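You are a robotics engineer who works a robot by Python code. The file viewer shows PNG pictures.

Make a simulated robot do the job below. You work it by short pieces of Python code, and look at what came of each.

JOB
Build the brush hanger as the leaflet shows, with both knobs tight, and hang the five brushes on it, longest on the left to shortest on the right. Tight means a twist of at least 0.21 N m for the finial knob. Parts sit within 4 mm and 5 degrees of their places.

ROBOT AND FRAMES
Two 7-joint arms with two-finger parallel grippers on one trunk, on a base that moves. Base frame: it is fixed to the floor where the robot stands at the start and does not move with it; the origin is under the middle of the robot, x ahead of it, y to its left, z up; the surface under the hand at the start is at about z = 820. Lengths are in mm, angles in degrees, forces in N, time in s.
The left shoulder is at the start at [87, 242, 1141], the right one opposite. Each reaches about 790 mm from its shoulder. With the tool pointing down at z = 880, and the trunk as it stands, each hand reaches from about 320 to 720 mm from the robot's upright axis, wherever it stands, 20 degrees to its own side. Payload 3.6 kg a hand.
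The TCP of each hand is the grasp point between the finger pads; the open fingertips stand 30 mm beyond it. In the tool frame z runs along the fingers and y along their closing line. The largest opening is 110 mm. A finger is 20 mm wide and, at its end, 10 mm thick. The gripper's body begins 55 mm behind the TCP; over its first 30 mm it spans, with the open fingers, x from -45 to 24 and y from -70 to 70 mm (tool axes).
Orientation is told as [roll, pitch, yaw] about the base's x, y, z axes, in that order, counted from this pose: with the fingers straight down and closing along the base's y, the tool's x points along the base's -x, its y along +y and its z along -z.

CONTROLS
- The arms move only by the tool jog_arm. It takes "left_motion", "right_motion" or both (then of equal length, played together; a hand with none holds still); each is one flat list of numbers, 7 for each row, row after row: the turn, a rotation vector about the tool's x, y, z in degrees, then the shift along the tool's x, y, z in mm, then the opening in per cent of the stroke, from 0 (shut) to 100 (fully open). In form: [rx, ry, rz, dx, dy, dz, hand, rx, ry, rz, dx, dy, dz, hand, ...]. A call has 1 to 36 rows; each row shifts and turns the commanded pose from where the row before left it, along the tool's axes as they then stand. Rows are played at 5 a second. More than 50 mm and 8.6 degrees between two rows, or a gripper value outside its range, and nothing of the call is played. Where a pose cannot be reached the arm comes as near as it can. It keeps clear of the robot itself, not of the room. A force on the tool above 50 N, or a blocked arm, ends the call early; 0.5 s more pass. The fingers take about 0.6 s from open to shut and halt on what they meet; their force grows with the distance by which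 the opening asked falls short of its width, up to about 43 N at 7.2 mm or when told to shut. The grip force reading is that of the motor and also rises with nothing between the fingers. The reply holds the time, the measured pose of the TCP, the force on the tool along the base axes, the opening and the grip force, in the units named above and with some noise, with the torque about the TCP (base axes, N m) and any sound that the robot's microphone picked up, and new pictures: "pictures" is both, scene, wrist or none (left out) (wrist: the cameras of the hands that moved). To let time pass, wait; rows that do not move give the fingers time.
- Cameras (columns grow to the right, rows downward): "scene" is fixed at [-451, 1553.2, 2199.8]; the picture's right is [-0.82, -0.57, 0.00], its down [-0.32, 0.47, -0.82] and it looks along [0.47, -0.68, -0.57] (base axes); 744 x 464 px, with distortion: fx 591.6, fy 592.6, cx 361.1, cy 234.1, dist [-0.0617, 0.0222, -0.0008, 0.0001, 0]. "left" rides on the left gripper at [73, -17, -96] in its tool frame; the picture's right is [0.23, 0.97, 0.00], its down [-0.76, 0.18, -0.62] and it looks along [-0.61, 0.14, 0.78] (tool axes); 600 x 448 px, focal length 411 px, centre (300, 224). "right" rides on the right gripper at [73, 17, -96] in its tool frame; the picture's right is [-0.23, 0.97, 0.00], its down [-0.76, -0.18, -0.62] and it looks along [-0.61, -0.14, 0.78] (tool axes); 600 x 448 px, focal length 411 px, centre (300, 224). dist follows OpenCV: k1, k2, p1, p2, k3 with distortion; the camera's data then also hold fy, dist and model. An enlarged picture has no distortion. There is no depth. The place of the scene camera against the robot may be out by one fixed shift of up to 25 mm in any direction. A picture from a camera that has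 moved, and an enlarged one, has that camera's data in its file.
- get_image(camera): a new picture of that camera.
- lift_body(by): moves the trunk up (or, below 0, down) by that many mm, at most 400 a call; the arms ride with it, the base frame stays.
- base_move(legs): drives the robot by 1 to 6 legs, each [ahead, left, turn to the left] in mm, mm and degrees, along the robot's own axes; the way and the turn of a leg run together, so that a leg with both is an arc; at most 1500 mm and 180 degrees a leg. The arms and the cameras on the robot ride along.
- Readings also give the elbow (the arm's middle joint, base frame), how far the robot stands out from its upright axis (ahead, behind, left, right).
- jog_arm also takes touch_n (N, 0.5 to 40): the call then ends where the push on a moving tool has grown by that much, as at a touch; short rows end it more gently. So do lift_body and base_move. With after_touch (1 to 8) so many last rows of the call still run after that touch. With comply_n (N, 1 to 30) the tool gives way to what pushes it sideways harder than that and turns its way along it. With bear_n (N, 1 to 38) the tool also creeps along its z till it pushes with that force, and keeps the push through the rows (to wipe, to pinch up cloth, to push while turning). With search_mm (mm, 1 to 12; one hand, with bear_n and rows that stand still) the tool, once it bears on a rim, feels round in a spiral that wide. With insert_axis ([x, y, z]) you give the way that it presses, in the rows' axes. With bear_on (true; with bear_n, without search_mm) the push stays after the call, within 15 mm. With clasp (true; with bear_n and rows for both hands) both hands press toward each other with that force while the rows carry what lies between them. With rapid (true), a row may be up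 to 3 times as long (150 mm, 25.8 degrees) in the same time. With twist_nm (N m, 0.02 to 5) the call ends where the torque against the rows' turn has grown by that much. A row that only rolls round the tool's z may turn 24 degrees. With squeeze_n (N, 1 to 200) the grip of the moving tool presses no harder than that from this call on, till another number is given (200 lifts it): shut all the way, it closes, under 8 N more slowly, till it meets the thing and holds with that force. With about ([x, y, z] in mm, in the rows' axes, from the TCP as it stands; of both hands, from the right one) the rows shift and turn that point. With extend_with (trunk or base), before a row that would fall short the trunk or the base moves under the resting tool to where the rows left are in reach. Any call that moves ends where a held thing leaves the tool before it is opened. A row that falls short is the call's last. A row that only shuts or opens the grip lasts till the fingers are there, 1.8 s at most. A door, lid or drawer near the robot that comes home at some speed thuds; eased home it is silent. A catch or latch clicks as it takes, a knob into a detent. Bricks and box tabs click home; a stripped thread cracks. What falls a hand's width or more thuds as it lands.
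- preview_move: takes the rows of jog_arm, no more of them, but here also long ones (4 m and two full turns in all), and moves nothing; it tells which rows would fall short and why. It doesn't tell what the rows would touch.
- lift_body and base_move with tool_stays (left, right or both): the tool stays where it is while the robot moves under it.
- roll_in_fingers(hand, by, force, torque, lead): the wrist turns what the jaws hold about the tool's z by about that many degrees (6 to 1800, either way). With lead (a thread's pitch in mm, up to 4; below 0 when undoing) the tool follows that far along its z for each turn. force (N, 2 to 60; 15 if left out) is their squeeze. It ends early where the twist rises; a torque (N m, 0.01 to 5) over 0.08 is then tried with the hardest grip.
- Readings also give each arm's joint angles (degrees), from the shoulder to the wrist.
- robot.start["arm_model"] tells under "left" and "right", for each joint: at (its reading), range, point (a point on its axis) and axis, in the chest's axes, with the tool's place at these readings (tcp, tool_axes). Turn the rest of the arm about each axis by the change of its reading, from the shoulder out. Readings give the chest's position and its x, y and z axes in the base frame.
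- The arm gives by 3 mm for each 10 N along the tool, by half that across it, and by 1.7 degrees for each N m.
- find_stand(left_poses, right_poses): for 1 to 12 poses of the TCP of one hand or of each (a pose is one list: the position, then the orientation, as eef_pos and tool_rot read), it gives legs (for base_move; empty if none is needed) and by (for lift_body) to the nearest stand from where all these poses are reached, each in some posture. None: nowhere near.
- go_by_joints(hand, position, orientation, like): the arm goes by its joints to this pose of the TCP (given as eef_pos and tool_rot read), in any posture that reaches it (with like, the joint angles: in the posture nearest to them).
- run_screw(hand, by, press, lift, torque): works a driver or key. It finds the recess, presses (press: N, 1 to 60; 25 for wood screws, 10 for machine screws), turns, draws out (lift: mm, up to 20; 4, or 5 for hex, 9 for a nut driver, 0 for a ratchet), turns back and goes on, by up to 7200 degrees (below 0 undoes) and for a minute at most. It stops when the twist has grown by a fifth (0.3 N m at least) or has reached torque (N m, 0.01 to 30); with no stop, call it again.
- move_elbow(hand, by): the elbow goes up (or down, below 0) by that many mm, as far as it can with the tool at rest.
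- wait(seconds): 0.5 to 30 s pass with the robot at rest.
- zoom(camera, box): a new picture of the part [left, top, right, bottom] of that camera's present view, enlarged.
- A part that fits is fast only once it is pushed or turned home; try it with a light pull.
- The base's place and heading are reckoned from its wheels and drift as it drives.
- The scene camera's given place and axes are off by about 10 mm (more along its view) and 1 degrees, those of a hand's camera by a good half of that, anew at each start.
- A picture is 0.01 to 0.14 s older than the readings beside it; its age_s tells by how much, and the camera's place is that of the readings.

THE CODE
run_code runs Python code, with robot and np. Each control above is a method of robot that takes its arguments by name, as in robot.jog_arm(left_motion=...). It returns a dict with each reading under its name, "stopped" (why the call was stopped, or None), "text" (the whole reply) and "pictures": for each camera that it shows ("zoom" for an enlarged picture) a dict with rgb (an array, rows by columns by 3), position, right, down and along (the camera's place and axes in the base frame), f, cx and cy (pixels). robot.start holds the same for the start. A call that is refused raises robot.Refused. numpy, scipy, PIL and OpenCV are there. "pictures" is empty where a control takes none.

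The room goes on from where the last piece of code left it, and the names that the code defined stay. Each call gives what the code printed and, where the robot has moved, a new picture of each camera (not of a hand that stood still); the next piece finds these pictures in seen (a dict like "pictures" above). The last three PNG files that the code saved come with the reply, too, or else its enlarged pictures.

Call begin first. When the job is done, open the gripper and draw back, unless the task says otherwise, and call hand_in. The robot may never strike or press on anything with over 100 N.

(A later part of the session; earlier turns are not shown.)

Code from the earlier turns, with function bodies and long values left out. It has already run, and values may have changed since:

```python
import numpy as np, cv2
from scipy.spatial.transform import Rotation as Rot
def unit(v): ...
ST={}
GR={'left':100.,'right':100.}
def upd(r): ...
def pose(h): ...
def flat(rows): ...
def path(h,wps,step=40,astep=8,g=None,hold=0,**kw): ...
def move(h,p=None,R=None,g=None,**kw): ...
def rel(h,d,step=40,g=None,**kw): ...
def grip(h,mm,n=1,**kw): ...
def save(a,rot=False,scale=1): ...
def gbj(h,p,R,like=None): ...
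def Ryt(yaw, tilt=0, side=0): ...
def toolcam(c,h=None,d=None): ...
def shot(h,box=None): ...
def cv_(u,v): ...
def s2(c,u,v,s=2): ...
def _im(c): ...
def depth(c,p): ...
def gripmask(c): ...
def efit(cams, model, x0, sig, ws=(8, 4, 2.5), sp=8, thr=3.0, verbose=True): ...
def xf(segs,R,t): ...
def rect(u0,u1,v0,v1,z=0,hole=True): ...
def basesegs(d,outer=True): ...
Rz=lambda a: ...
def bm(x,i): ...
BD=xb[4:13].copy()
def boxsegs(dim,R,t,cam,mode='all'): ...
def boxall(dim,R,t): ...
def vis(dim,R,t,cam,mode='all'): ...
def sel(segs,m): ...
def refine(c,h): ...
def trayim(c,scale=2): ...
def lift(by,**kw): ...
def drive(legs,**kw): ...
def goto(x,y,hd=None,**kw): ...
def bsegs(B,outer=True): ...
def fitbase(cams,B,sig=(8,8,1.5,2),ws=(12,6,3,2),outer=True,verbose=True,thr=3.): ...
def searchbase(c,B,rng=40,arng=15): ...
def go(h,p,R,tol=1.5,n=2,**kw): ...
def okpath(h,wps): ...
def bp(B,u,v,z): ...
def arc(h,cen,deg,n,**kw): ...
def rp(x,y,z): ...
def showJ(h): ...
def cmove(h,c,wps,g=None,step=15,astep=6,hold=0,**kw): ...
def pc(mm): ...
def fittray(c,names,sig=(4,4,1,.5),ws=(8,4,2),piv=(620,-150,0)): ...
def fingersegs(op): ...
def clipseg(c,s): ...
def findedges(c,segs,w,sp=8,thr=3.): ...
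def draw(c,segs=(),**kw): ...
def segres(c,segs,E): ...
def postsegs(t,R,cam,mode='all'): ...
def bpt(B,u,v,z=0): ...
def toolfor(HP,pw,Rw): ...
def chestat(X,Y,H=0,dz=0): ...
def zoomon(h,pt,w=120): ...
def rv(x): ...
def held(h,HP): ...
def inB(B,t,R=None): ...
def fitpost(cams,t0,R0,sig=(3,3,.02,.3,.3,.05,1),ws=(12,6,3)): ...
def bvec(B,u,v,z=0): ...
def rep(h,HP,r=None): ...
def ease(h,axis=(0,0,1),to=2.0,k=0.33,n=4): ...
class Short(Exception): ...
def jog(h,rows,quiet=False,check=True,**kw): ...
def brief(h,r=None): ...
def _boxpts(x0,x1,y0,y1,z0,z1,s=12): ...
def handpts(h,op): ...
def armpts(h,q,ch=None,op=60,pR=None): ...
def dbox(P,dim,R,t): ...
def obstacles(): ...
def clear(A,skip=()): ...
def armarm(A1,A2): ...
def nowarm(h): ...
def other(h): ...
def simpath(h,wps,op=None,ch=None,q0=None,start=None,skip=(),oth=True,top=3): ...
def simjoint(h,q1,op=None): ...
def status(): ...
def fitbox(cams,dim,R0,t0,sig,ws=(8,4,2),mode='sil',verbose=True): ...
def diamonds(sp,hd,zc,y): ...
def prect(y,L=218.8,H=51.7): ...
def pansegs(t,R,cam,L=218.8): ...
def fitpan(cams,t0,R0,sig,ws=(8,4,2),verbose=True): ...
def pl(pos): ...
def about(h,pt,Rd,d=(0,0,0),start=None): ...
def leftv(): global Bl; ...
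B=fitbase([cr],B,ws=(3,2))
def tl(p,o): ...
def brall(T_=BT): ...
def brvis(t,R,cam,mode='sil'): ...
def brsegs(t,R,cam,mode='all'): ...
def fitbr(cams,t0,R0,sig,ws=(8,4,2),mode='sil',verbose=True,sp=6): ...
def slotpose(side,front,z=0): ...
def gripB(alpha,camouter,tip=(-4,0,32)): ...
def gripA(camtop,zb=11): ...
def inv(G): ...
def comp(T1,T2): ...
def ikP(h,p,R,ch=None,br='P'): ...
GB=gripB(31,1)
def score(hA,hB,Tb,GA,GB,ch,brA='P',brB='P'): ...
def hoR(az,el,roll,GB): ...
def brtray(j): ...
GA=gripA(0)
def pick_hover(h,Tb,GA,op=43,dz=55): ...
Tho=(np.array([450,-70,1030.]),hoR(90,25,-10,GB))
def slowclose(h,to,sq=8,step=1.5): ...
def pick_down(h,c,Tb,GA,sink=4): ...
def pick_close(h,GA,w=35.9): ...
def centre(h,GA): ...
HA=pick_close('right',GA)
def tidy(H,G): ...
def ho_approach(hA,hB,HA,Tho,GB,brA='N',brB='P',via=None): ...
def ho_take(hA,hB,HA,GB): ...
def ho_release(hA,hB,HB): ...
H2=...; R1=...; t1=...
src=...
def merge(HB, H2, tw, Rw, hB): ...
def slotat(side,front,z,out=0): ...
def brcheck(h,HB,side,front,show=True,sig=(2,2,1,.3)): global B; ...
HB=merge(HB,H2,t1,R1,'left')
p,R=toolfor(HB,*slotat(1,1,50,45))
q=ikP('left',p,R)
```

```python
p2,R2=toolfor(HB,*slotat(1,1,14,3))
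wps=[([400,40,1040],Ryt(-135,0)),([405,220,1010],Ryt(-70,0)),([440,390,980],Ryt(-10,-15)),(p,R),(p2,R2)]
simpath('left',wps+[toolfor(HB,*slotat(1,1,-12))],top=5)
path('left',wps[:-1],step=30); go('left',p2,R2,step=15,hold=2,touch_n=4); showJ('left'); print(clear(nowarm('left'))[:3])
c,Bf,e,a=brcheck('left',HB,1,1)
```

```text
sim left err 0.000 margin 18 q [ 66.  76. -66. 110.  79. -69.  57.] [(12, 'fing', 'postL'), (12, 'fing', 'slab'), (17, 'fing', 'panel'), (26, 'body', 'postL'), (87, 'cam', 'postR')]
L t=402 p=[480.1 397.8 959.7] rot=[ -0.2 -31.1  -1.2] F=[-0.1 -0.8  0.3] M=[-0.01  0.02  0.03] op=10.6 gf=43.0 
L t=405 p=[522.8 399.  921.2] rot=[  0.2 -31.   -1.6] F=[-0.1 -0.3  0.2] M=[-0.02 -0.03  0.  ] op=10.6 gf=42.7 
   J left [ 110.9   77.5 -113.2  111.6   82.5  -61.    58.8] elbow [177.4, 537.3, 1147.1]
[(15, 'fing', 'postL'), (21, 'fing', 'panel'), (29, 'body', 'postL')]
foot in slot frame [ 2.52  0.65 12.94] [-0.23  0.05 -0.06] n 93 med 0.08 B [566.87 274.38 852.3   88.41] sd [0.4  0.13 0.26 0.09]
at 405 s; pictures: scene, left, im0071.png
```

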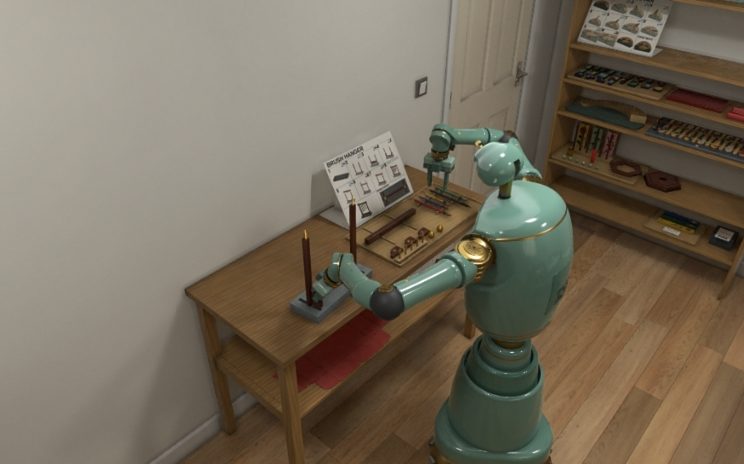

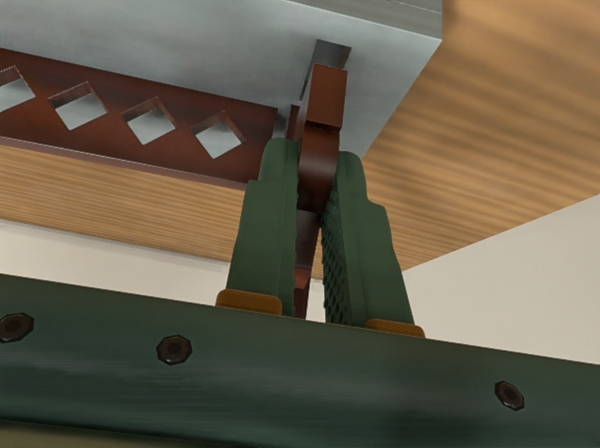

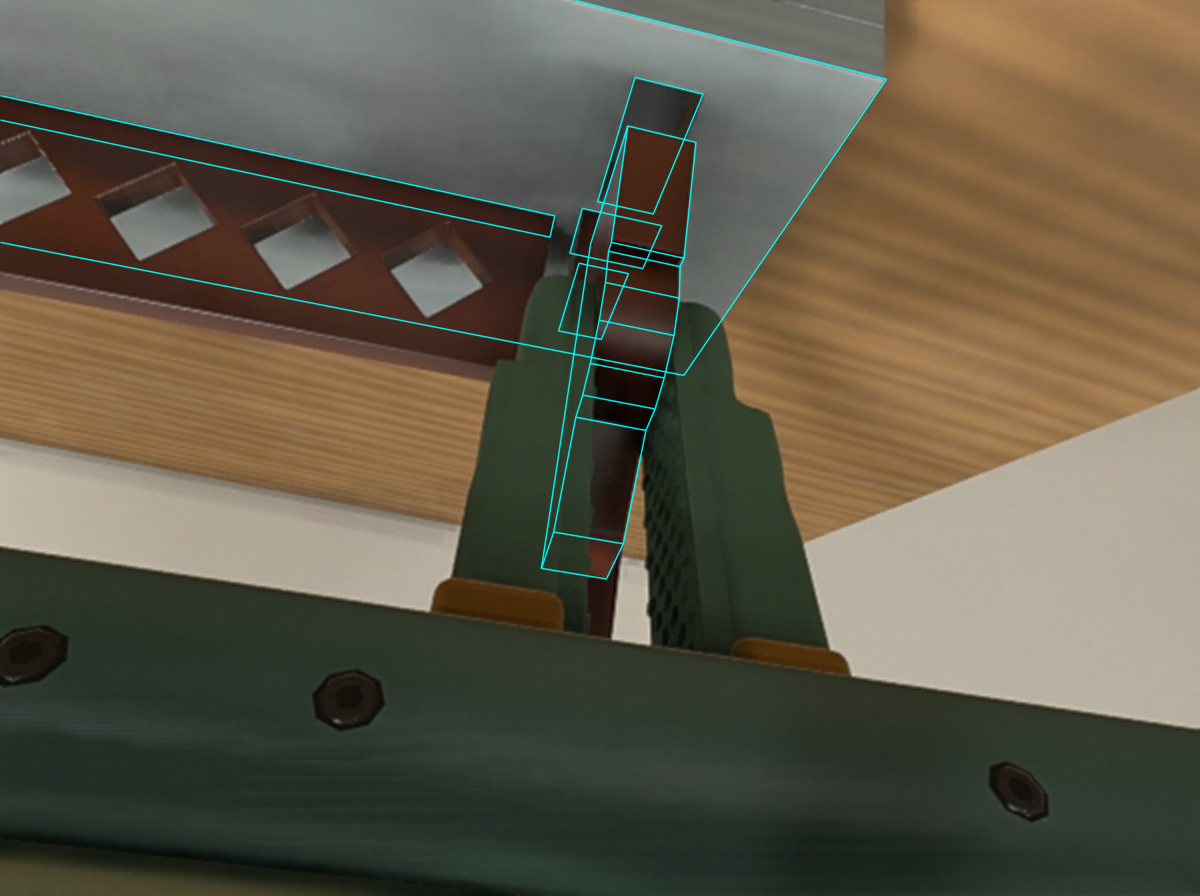

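```python
src=r'''
def brstep(h,HB,side,front,e,a,zt,gain=1.,**kw):
    Rs=slotpose(side,front)[1]; t,R=held(h,HB); d=Rs@np.array([-e[0]*gain,-e[1]*gain,zt-e[2]])
    Rd=Rs@rv(-np.array(a)*(np.abs(a)>.35))@Rs.T
    p1,R1=about(h,t,Rd,d); return path(h,[(p1,R1)],step=3,astep=1,hold=2,quiet=True,touch_n=4,**kw)
def brinsert(h,HB,side,front,e,a,tries=3):
    brstep(h,HB,side,front,e,a,4)
    for k in range(tries):
        for i in range(3):
            c,Bf,e,a=brcheck(h,HB,side,front,show=False)
            if np.abs(e[:2]).max()<.45: break
            brstep(h,HB,side,front,e,a,3.,gain=.9)
        r=rel(h,[0,0,-e[2]-4.5],step=1.2,touch_n=3.5)
        c,Bf,e,a=brcheck(h,HB,side,front,show=(k==tries-1))
        if e[2]<-1.8: break
        rel(h,[0,0,2.5],quiet=True,hold=1)
    else: return False
    for i in range(5):
        r=rel(h,[0,0,-4],step=1.3,touch_n=7,quiet=True)
        c,Bf,e,a=brcheck(h,HB,side,front,show=False); print('    F',ST[h+'_contact_force'],ST[h+'_moment'])
        if r['stopped'] or ST[h+'_contact_force'][2]>8: break
    save(draw(c,bsegs(Bf))); return e
'''
exec(src); open('/workdir/h20.py','w').write(src)
print(brinsert('left',HB,1,1,e,a))
```

```text
foot in slot frame [ 0.09 -0.91  5.74] [-0.17  0.07 -0.13] n 98 med 0.08 B [567.   274.64 852.33  88.52] sd [0.39 0.13 0.24 0.09]
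foot in slot frame [-0.23  0.67  2.7 ] [-0.13  0.02 -0.13] n 97 med 0.05 B [567.02 274.51 851.5   88.45] sd [0.42 0.17 0.25 0.09]
foot in slot frame [-0.   -0.28  3.33] [-0.14  0.03 -0.13] n 99 med 0.06 B [566.7  274.97 852.38  88.43] sd [0.37 0.13 0.22 0.09]
L t=409 p=[525.5 399.7 907.2] rot=[  0.2 -31.   -1.7] F=[0.2 0.5 1.6] M=[ 0.01 -0.03 -0.03] op=10.6 gf=42.7 STOP: stopped in row 5 (left hand): the force on the tool changed by as much as was asked; the commanded pose now lies on the row's line, as far along as th
foot in slot frame [ 0.43  0.78 -0.03] [-0.21  0.08 -0.07] n 100 med 0.04 B [567.14 275.3  852.07  88.49] sd [0.39 0.17 0.23 0.09]
foot in slot frame [1.16 0.39 2.5 ] [-0.16  0.05 -0.12] n 95 med 0.04 B [566.41 274.25 852.23  88.37] sd [0.4  0.17 0.24 0.09]
foot in slot frame [-0.25 -0.35  3.84] [-0.17  0.02 -0.11] n 102 med 0.08 B [567.64 274.52 852.42  88.48] sd [0.35 0.12 0.21 0.08]
L t=412 p=[525.4 400.1 907.9] rot=[  0.1 -31.   -1.6] F=[0.2 0.9 2.2] M=[-0.01  0.04  0.01] op=10.6 gf=42.5 STOP: stopped in row 7 (left hand): the force on the tool changed by as much as was asked; the commanded pose now lies on the row's line, as far along as th
foot in slot frame [-0.43  0.09 -0.23] [-0.13  0.07 -0.11] n 100 med 0.06 B [566.75 275.03 852.85  88.44] sd [0.4  0.18 0.24 0.09]
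foot in slot frame [-0.83 -0.09  0.84] [-0.14 -0.02 -0.09] n 101 med 0.05 B [566.91 274.57 853.21  88.41] sd [0.35 0.13 0.21 0.08]
foot in slot frame [ 0.26 -0.25  2.64] [-0.19  0.09 -0.09] n 100 med 0.07 B [567.3  274.97 852.31  88.46] sd [0.36 0.12 0.21 0.08]
L t=416 p=[524.8 400.4 907.6] rot=[  0.  -31.   -1.6] F=[-0.4  0.2  2. ] M=[-0.03  0.05  0.  ] op=10.6 gf=43.0 STOP: stopped in row 6 (left hand): the force on the tool changed by as much as was asked; the commanded pose now lies on the row's line, as far along as th
foot in slot frame [ 0.25 -0.33 -0.21] [-0.19  0.08 -0.01] n 104 med 0.06 B [566.45 274.22 852.19  88.36] sd [0.34 0.13 0.2  0.08]
False
at 416 s; pictures: scene, left, im0072.png
```

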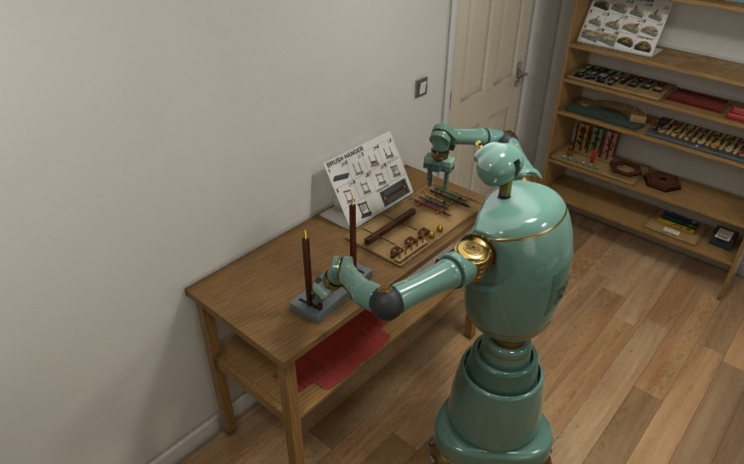

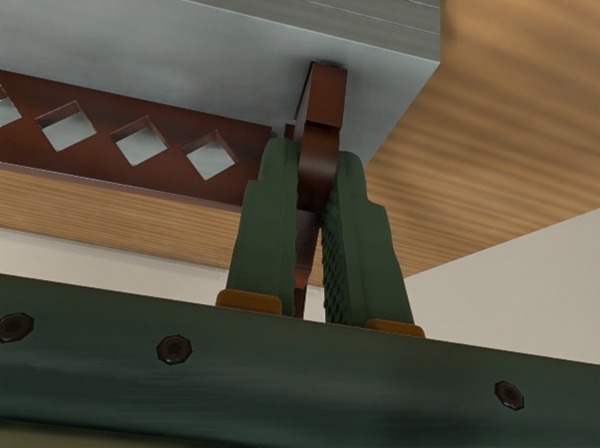

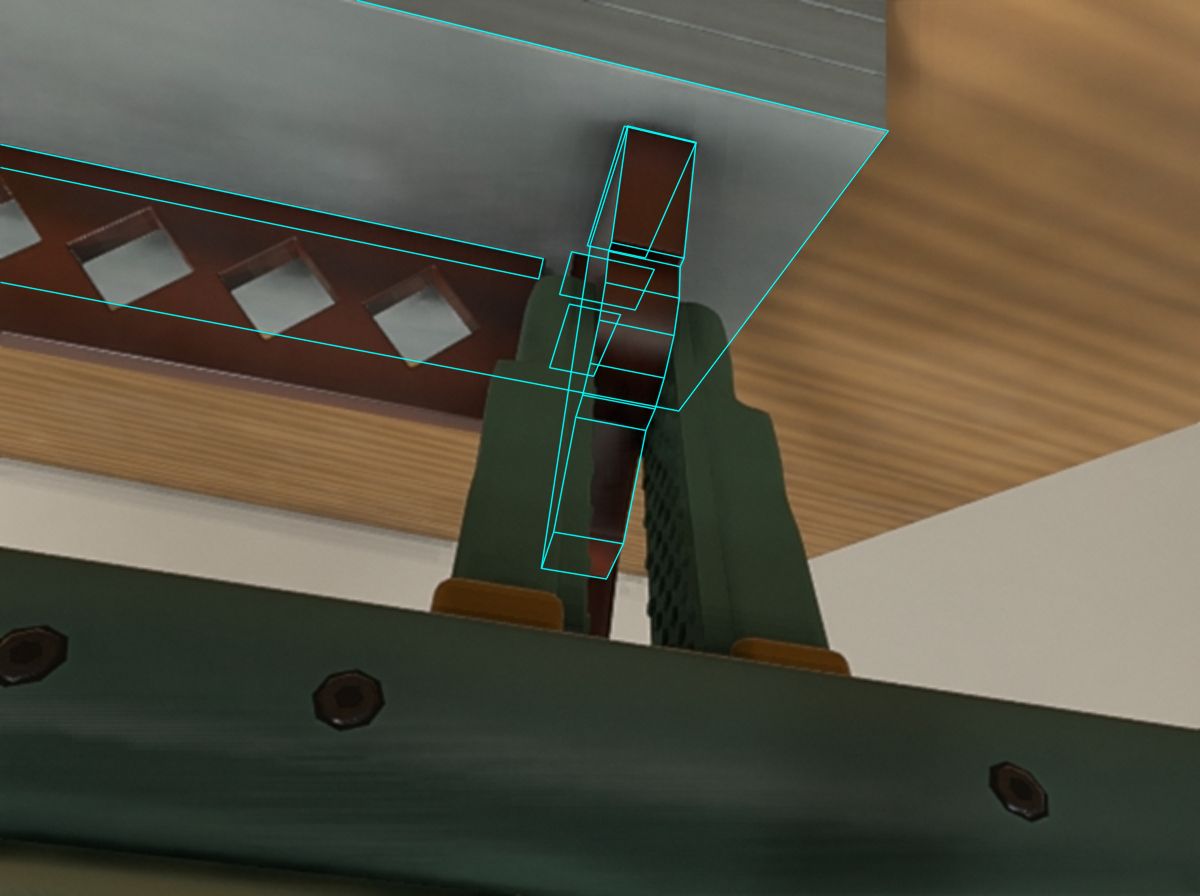

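```python
r=rel('left',[0,0,-5],step=1,touch_n=2.5)
cz=shot('left',[265,40,385,130]); save(cz,scale=1.5)
def search(h,axisw,mm=2,bear=10,n=4):
    p,R=pose(h); ax=[float(v) for v in R.T@unit(axisw)]
    r=upd(robot.jog_arm(**{h+'_motion':flat([[0]*6+[GR[h]]]*n)},bear_n=bear,search_mm=mm,insert_axis=ax,pictures='none')); brief(h,r); print('   stopped:',r['stopped']); return r
r=search('left',[0,0,-1],2,10)
c,Bf,e,a=brcheck('left',HB,1,1)
```

```text
L t=418 p=[523.9 401.8 908. ] rot=[  0.  -31.   -1.6] F=[-0.4  0.9  1.5] M=[0.   0.03 0.01] op=10.6 gf=43.0 STOP: stopped in row 4 (left hand): the force on the tool changed by as much as was asked; the commanded pose now lies on the row's line, as far along as th
L t=425 p=[526.1 399.6 894.5] rot=[  0.9 -31.7  -2. ] F=[-0.3  0.5  1.3] M=[ 0.01  0.03 -0.01] op=10.6 gf=43.0 STOP: stopped in row 4 (left hand): it sank and bears again, or is held from two sides; the commanded pose is now the measured one
   > the left tool went since the first touch: [2.6, -1.3, -11.9]
   stopped: stopped in row 4 (left hand): it sank and bears again, or is held from two sides; the commanded pose is now the measured one
foot in slot frame [ -2.49  -0.52 -12.01] [-0.84  0.73 -0.05] n 117 med 0.06 B [566.14 274.09 851.79  88.35] sd [0.28 0.15 0.17 0.07]
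at 425 s; pictures: scene, left, im0073.png, im0074.png
```

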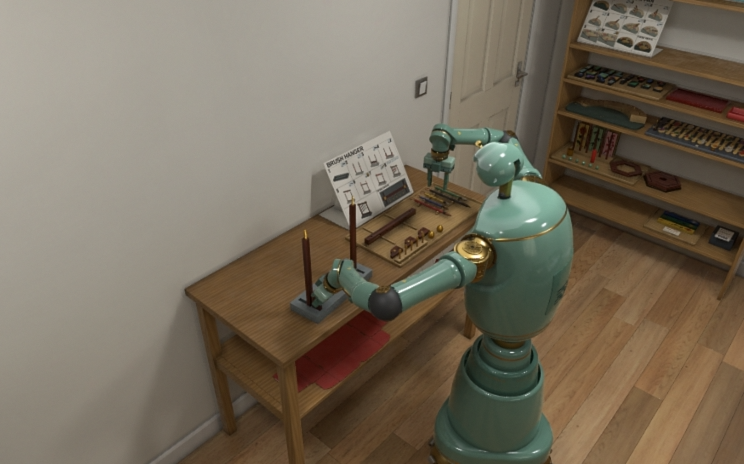

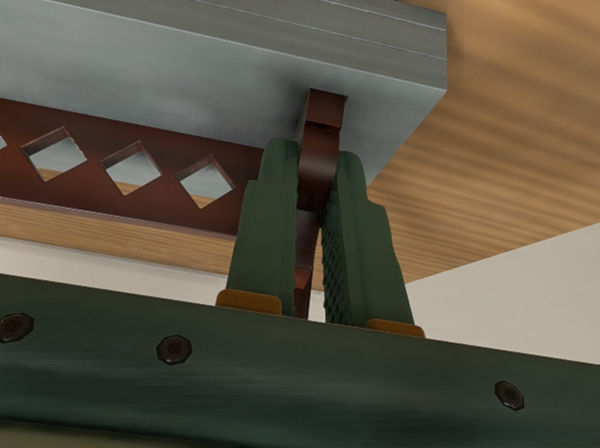

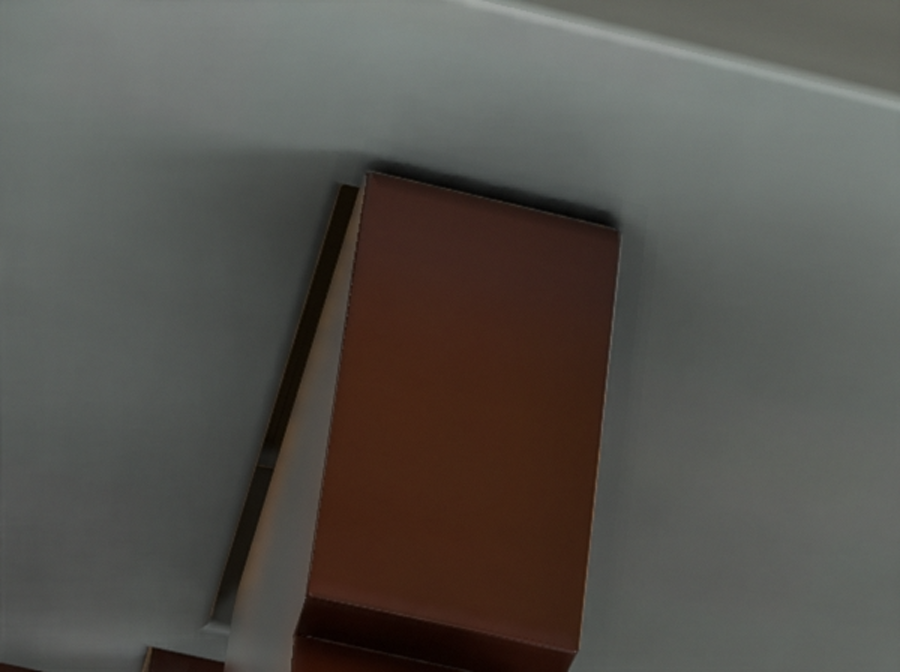

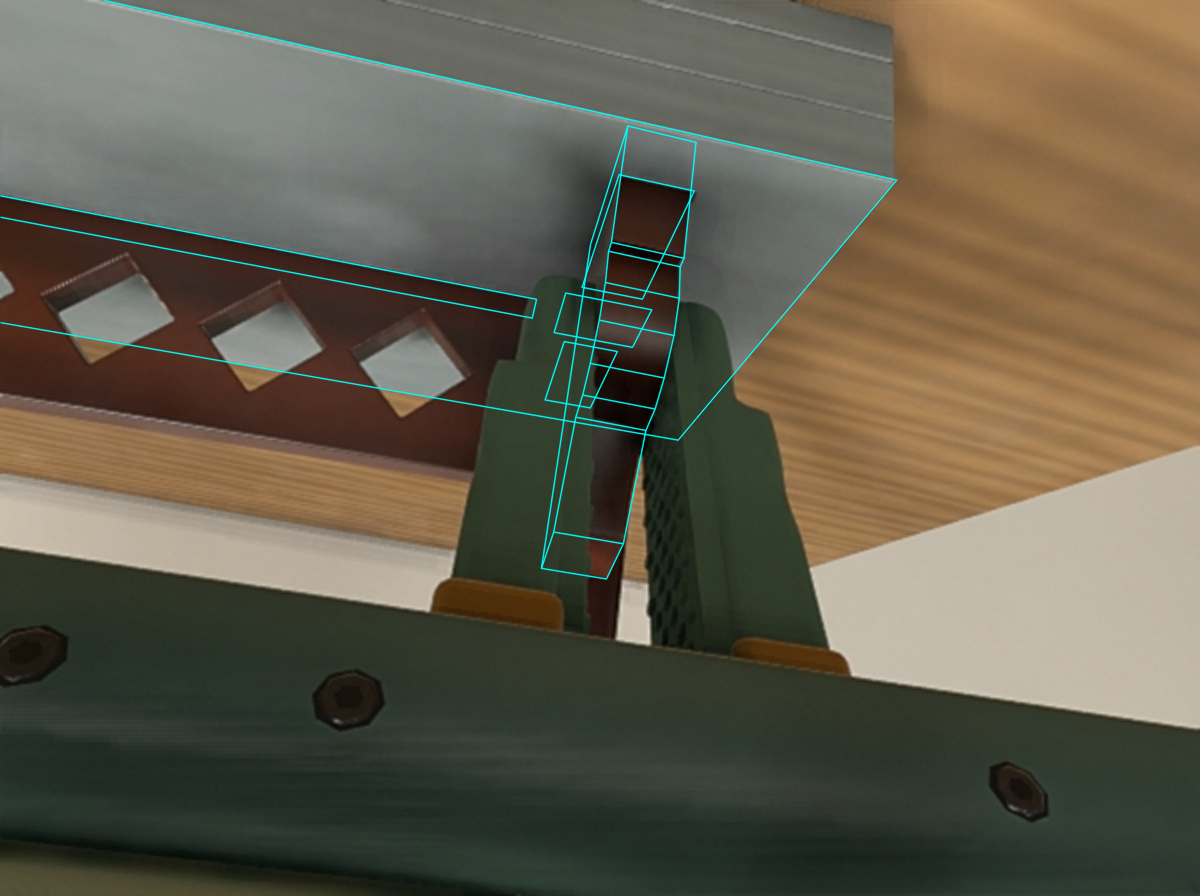

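```python
def brrelease(h):
    grip(h,24,n=2,quiet=True); p,R=pose(h); path(h,[(p-R[:,2]*45,R)],step=12,hold=1,touch_n=4); c=shot(h); save(c); return c
c=brrelease('left')
wps=[([440,390,990],Ryt(-10,-15)),([405,230,1020],Ryt(-70,0))]; simpath('left',wps); path('left',wps,step=35,g=pc(30))
c,Tb=pick_hover('right',brtray(2),GA,op=43)
```

```text
L t=428 p=[503.  399.5 934.7] rot=[  0.9 -31.7  -2. ] F=[ 0.  -0.8 -0.3] M=[-0.01  0.    0.  ] op=23.8 gf=0.1 
sim left err 0.000 margin 19 q [ 116.   57.  -95.  125.  138. -112.   34.] [(57, 'fing', 'postL'), (63, 'body', 'postL'), (73, 'fing', 'panel')]
L t=431 p=[ 404.1  230.3 1016.7] rot=[  0.2   0.4 -70.3] F=[-0.9  0.5  0.2] M=[-0.02  0.01  0.01] op=30.0 gf=0.2 
sim right err 0.000 margin 35 q [  94.   34. -100.   97. -125.   92.  134.] [(20, 'body', 'pegs'), (57, 'cam', 'pegs'), (60, 'wrist', 'pegs')]
R t=433 p=[ 489.5 -158.9  910.9] rot=[-0.1 -0.2 82.8] F=[ 0.3 -0.4  0.2] M=[-0.02 -0.01  0.03] op=42.5 gf=0.1 
fit [ 0.11 -0.25 -0.09  0.    0.27  0.  ] n [63] med 0.18 sd [0.09 0.4  0.19 0.19]
at 433 s; pictures: scene, right, left, im0075.png, im0076.png
```

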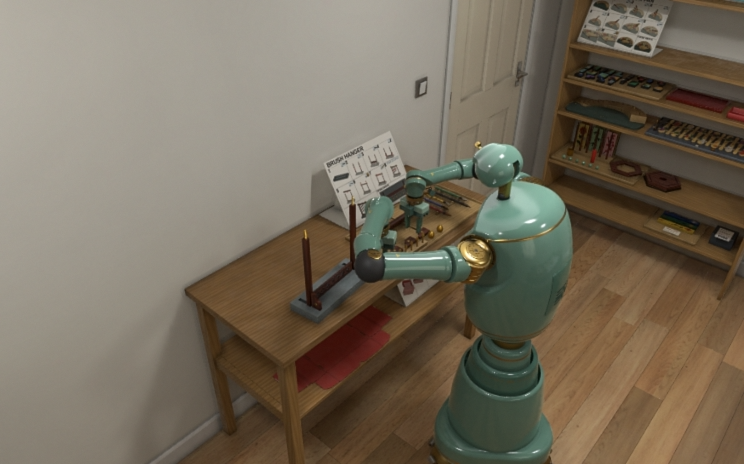

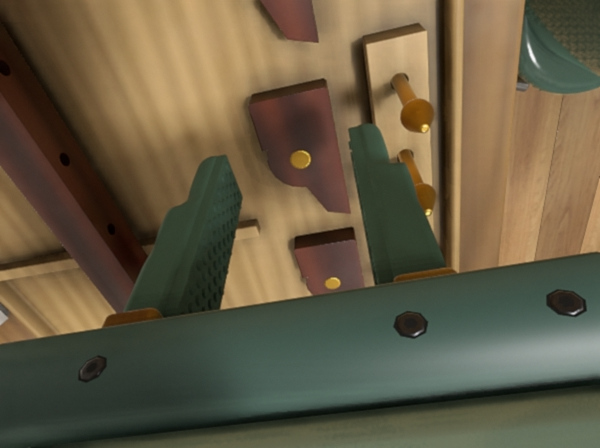

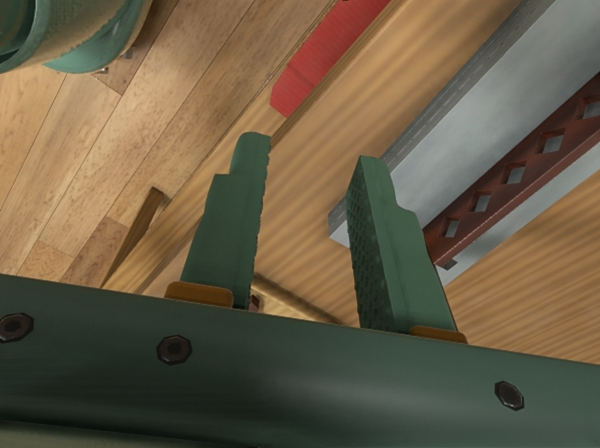

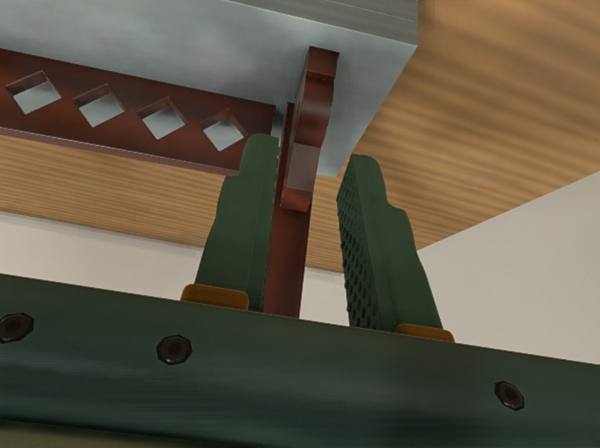

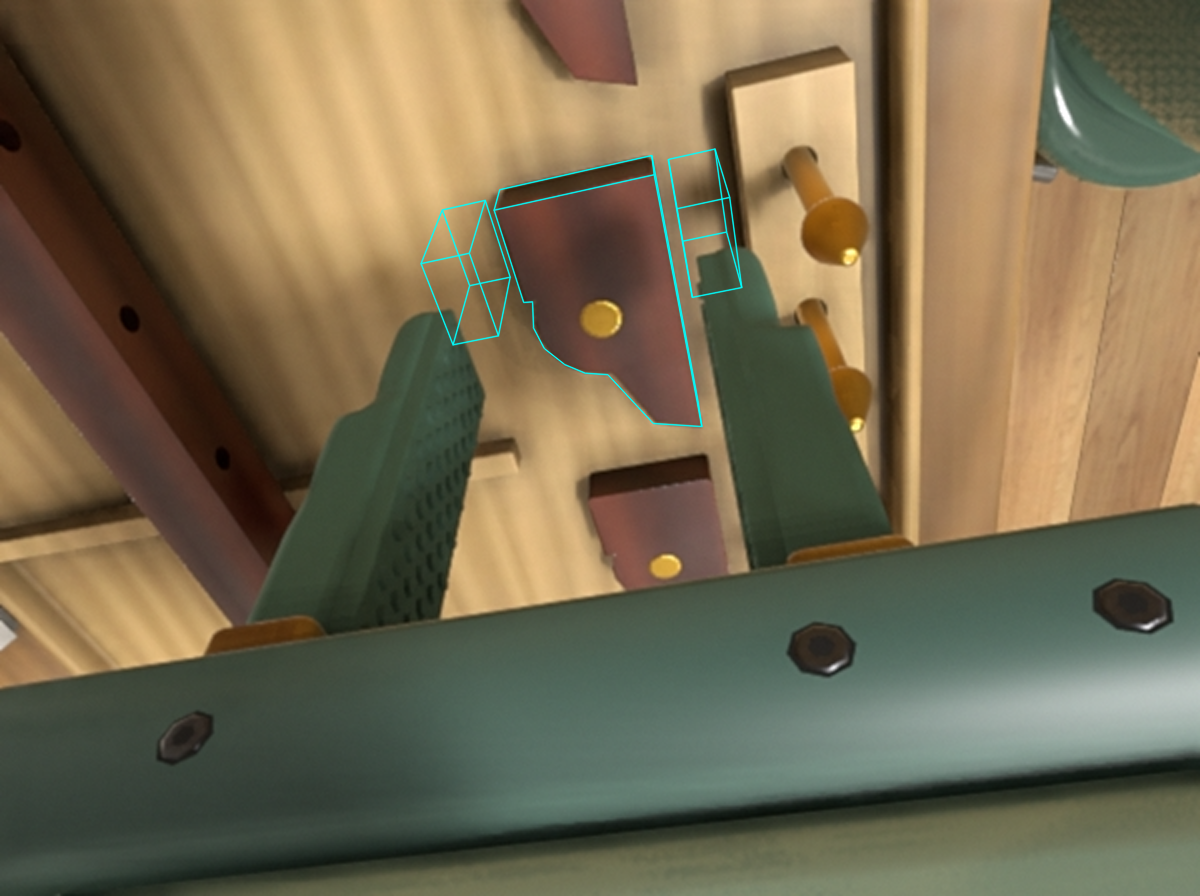

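```python
Tb2=pick_down('right',c,Tb,GA)
if Tb2 is not None:
    centre('right',GA); HA=pick_close('right',GA); print(HA)
    if HA is not None:
        rel('right',[0,-20,50],quiet=True)
        ho_approach('right','left',HA,Tho,GB,via=[([420,120,1090],Ryt(-135,0))])
```

```text
R t=434 p=[ 490.7 -155.1  879.9] rot=[ 0.5  0.1 82.3] F=[ 0.4 -0.6 -0.7] M=[0.   0.01 0.02] op=42.5 gf=0.1 
dot shift [-0.52  0.27  0.  ]
to go [ -0.28  -1.7  -22.48]
R t=438 p=[ 491.9 -156.6  854.3] rot=[ 0.1 -0.1 82.2] F=[ 0.8 -0.4  0.7] M=[-0.03  0.06 -0.01] op=42.5 gf=0.0 STOP: stopped in row 16 (right hand): the force on the tool changed by as much as was asked; the commanded pose now lies on the row's line, as far along as 
floor at TCP z 854.3 planned grip z 856.9530292839273
off in tool [0.03 2.25 0.  ]
R t=440 p=[ 490.9 -156.9  856.8] rot=[-0.2  0.1 82.2] F=[0.  0.2 1.5] M=[0.03 0.01 0.  ] op=35.6 gf=7.6 
R t=441 p=[ 490.1 -156.6  856.8] rot=[-0.1  0.1 82.2] F=[-0.1  0.8  2. ] M=[0.   0.06 0.04] op=35.0 gf=27.6 
R t=444 p=[ 488.3 -156.   954.6] rot=[-0.2  0.1 82.2] F=[0.7 0.  0.1] M=[-0.01  0.    0.  ] op=35.0 gf=27.9 
fit [-0.41 -0.75  1.04 -0.02 -0.02 -0.05] n [36] med 0.16 sd [0.25 0.71 0.43 0.66 0.26 0.7 ]
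(array([ 9.96,  0.4 , 25.24]), array([[-0.,  0., -1.],
       [-1., -0.,  0.],
       [-0.,  1.,  0.]]))
simjoint [(78, 'fing', 'pegs'), (121, 'cam', 'pegs'), (137, 'body', 'pegs'), (140, 'fing', 'table')] [ 443.7  -174.5   992.79] [ 487.63  -89.58 1047.73]
R t=446 p=[ 443.4  -89.  1047.7] rot=[-54.3 -43.3 154. ] F=[ 0.3 -0.6  0.3] M=[ 0.01 -0.05  0.04] op=35.0 gf=27.8 
   J [ 72.5  52.1 -56.9 115.7 -78.8  61.7  80.3]
sim left err 0.000 margin 14 q [108.  19. -77. 112. 117. -92. -55.] [(15, 'fing', 'other fing'), (66, 'fing', 'other body'), (71, 'cam', 'postR'), (79, 'body', 'postR')]
L t=450 p=[ 414.9  -29.5 1115.7] rot=[  25.5    9.  -175.6] F=[-0.3 -0.6  0.4] M=[0.   0.01 0.  ] op=30.0 gf=0.0
at 450 s; pictures: scene, right, left, im0077.png, im0078.png
```

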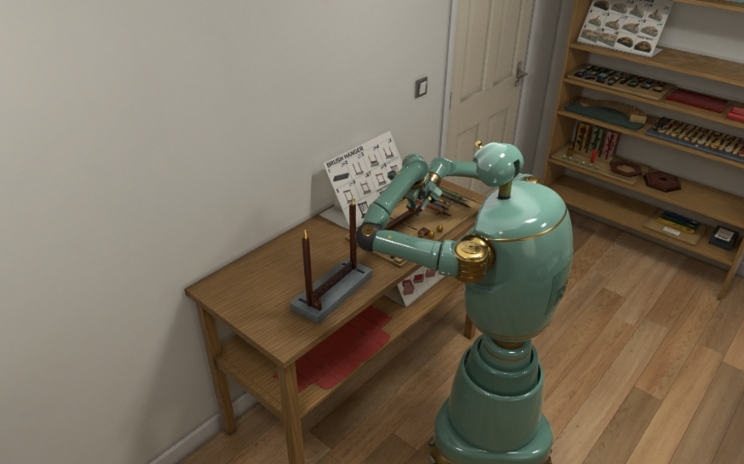

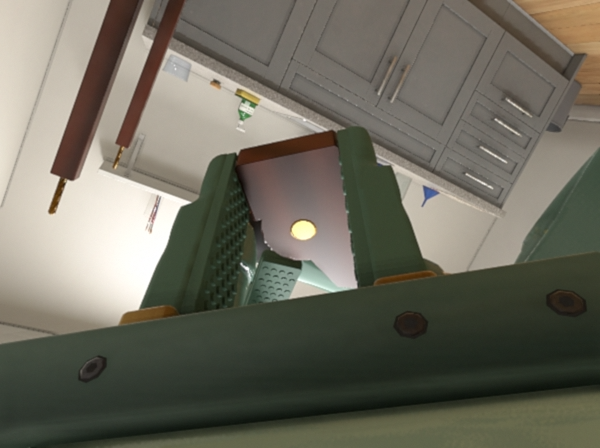

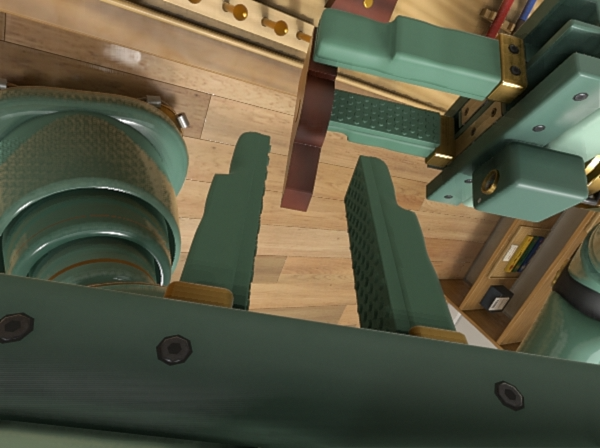

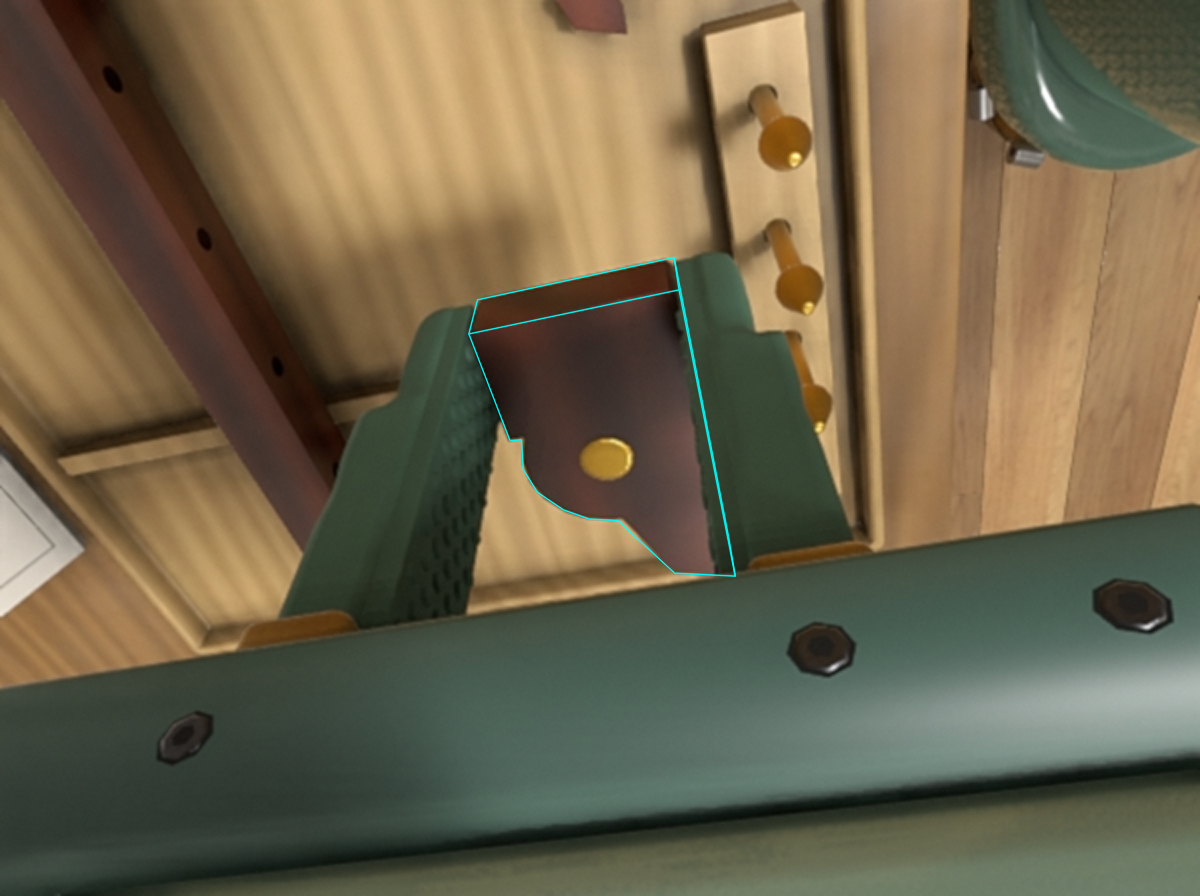

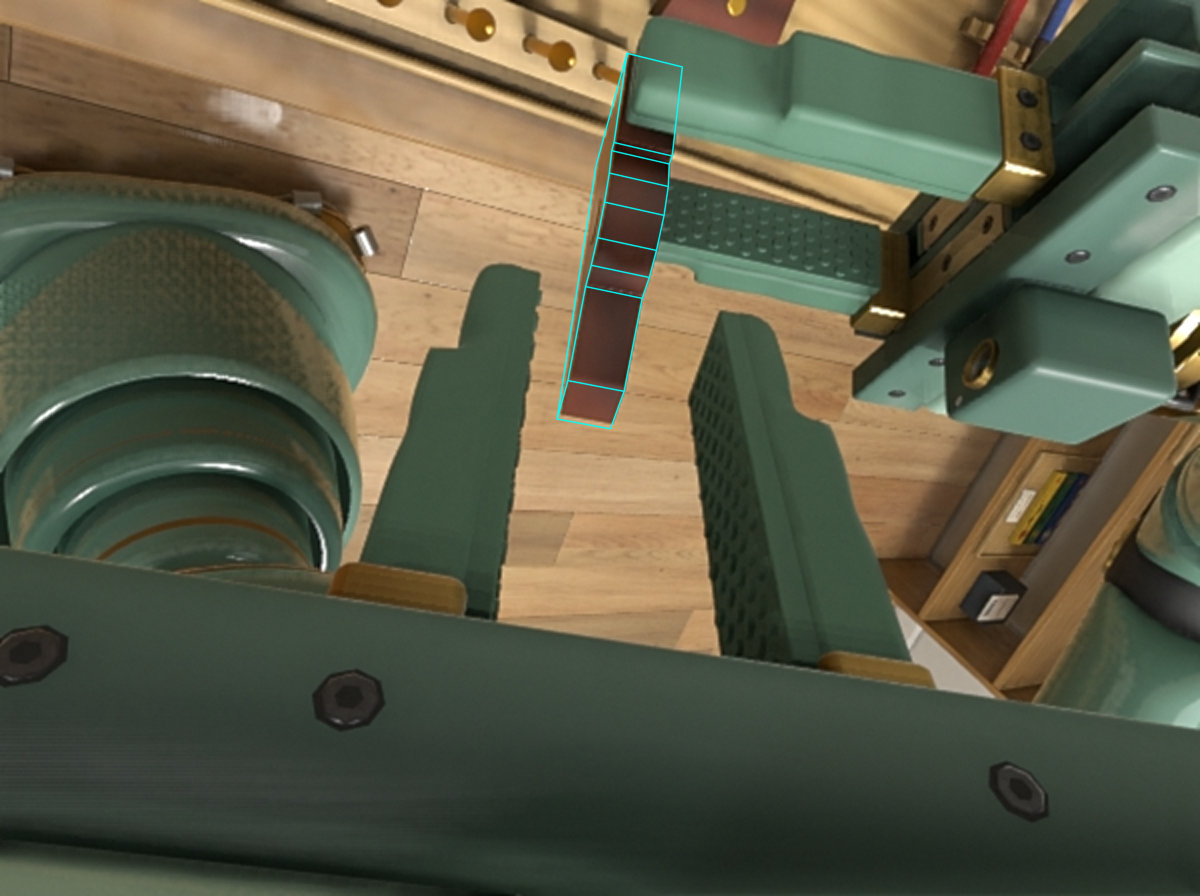

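```python
def ho_finish(hA,hB,HA,GB):
    HB=ho_take(hA,hB,HA,GB)
    if HB is None: raise Exception('handover failed')
    cA,cB=ho_release(hA,hB,HB)
    t,R=held(hB,HB); t1,R1=fitbr([cA],t,R,(2,2,2,.5,1,.5),ws=(10,5,2.5))
    tc=toolcam(cB); H2=fitbr([tc],*HB,(1.5,1,1.5,.3,.5,.3),ws=(10,5,2.5)); save(draw(tc,brsegs(*H2,tc)))
    HB=merge(HB,H2,t1,R1,hB); print(HB); return HB
HB=ho_finish('right','left',HA,GB)
move('right',[450,-260,1070],Ryt(100,0),quiet=True)
p,R=toolfor(HB,*slotat(-1,1,50,45)); p2,R2=toolfor(HB,*slotat(-1,1,12,2))
wps=[([400,40,1040],Ryt(-135,0)),([410,140,1010],Ryt(-70,0)),([445,150,980],Ryt(-10,-15)),(p,R),(p2,R2)]
simpath('left',wps+[toolfor(HB,*slotat(-1,1,-12))],top=5)
path('left',wps[:-1],step=30); go('left',p2,R2,step=15,hold=2,touch_n=4); showJ('left'); print(clear(nowarm('left'))[:3])
c,Bf,e,a=brcheck('left',HB,-1,1)
```

```text
L t=454 p=[ 420.4  -48.3 1075.5] rot=[  24.9    8.7 -175.6] F=[ 0.3 -0.1  0. ] M=[-0.03  0.04  0.  ] op=30.0 gf=0.1 
fit [-1.08  0.23 -0.91  0.02 -0.03  0.39] n [58] med 0.22 sd [0.78 0.11 0.22 0.13 0.3  0.21]
off -0.032731654424647816
L t=456 p=[ 420.   -48.  1075.6] rot=[  25.1    8.7 -175.5] F=[-0.7 -2.6 -0.4] M=[ 0.01 -0.05  0.  ] op=11.4 gf=16.4 
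L t=457 p=[ 419.4  -47.7 1076.5] rot=[  25.1    8.6 -175.5] F=[-0.3 -1.5  0.4] M=[-0.02 -0.01 -0.03] op=10.8 gf=42.9 
R t=457 p=[ 443.5  -88.5 1047.6] rot=[-54.3 -43.3 153.8] F=[0.2 2.5 1. ] M=[ 0.03  0.05 -0.03] op=35.0 gf=28.5 
R t=459 p=[ 442.3 -153.6 1076.3] rot=[-54.9 -43.1 154.2] F=[0.1 1.  0.8] M=[ 0.03  0.   -0.01] op=51.9 gf=0.1 
fit [ 0.03  0.49  1.42  0.19  0.05 -0.1 ] n [47] med 0.10 sd [0.11 0.88 0.31 0.49 0.23 0.47]
fit [-1.24 -0.17  0.34  0.24  0.1   0.19] n [41] med 0.11 sd [0.45 0.11 0.41 0.14 0.48 0.2 ]
(array([20.13, -0.  , 55.51]), array([[ 0.86,  0.  , -0.52],
       [ 0.  , -1.  , -0.01],
       [-0.52,  0.  , -0.86]]))
sim left err 0.000 margin 15 q [ 81.  42. -83. 117.  75. -99. 106.] [(9, 'fing', 'postR'), (14, 'fing', 'panel'), (15, 'fing', 'slab'), (23, 'body', 'postR'), (87, 'cam', 'postR')]
L t=467 p=[477.6 150.2 962.9] rot=[ -0.6 -31.1  -1.6] F=[0.4 0.4 0.6] M=[ 0.01  0.02 -0.01] op=10.8 gf=42.5 
L t=471 p=[520.6 149.3 923.1] rot=[ -0.3 -30.9  -1.1] F=[0.  0.2 0.1] M=[0.03 0.01 0.  ] op=10.8 gf=43.1 
   J left [ 110.    40.  -111.8  118.7   79.1  -80.8  111.3] elbow [337.1, 416.5, 1172.3]
[(10, 'fing', 'postR'), (18, 'fing', 'panel'), (24, 'body', 'postR')]
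foot in slot frame [ 1.1   1.41 12.89] [-0.06 -0.14  0.07] n 103 med 0.07 B [567.3  273.55 852.5   88.42] sd [0.24 0.08 0.2  0.07]
at 471 s; pictures: scene, right, left, im0079.png, im0080.png
```

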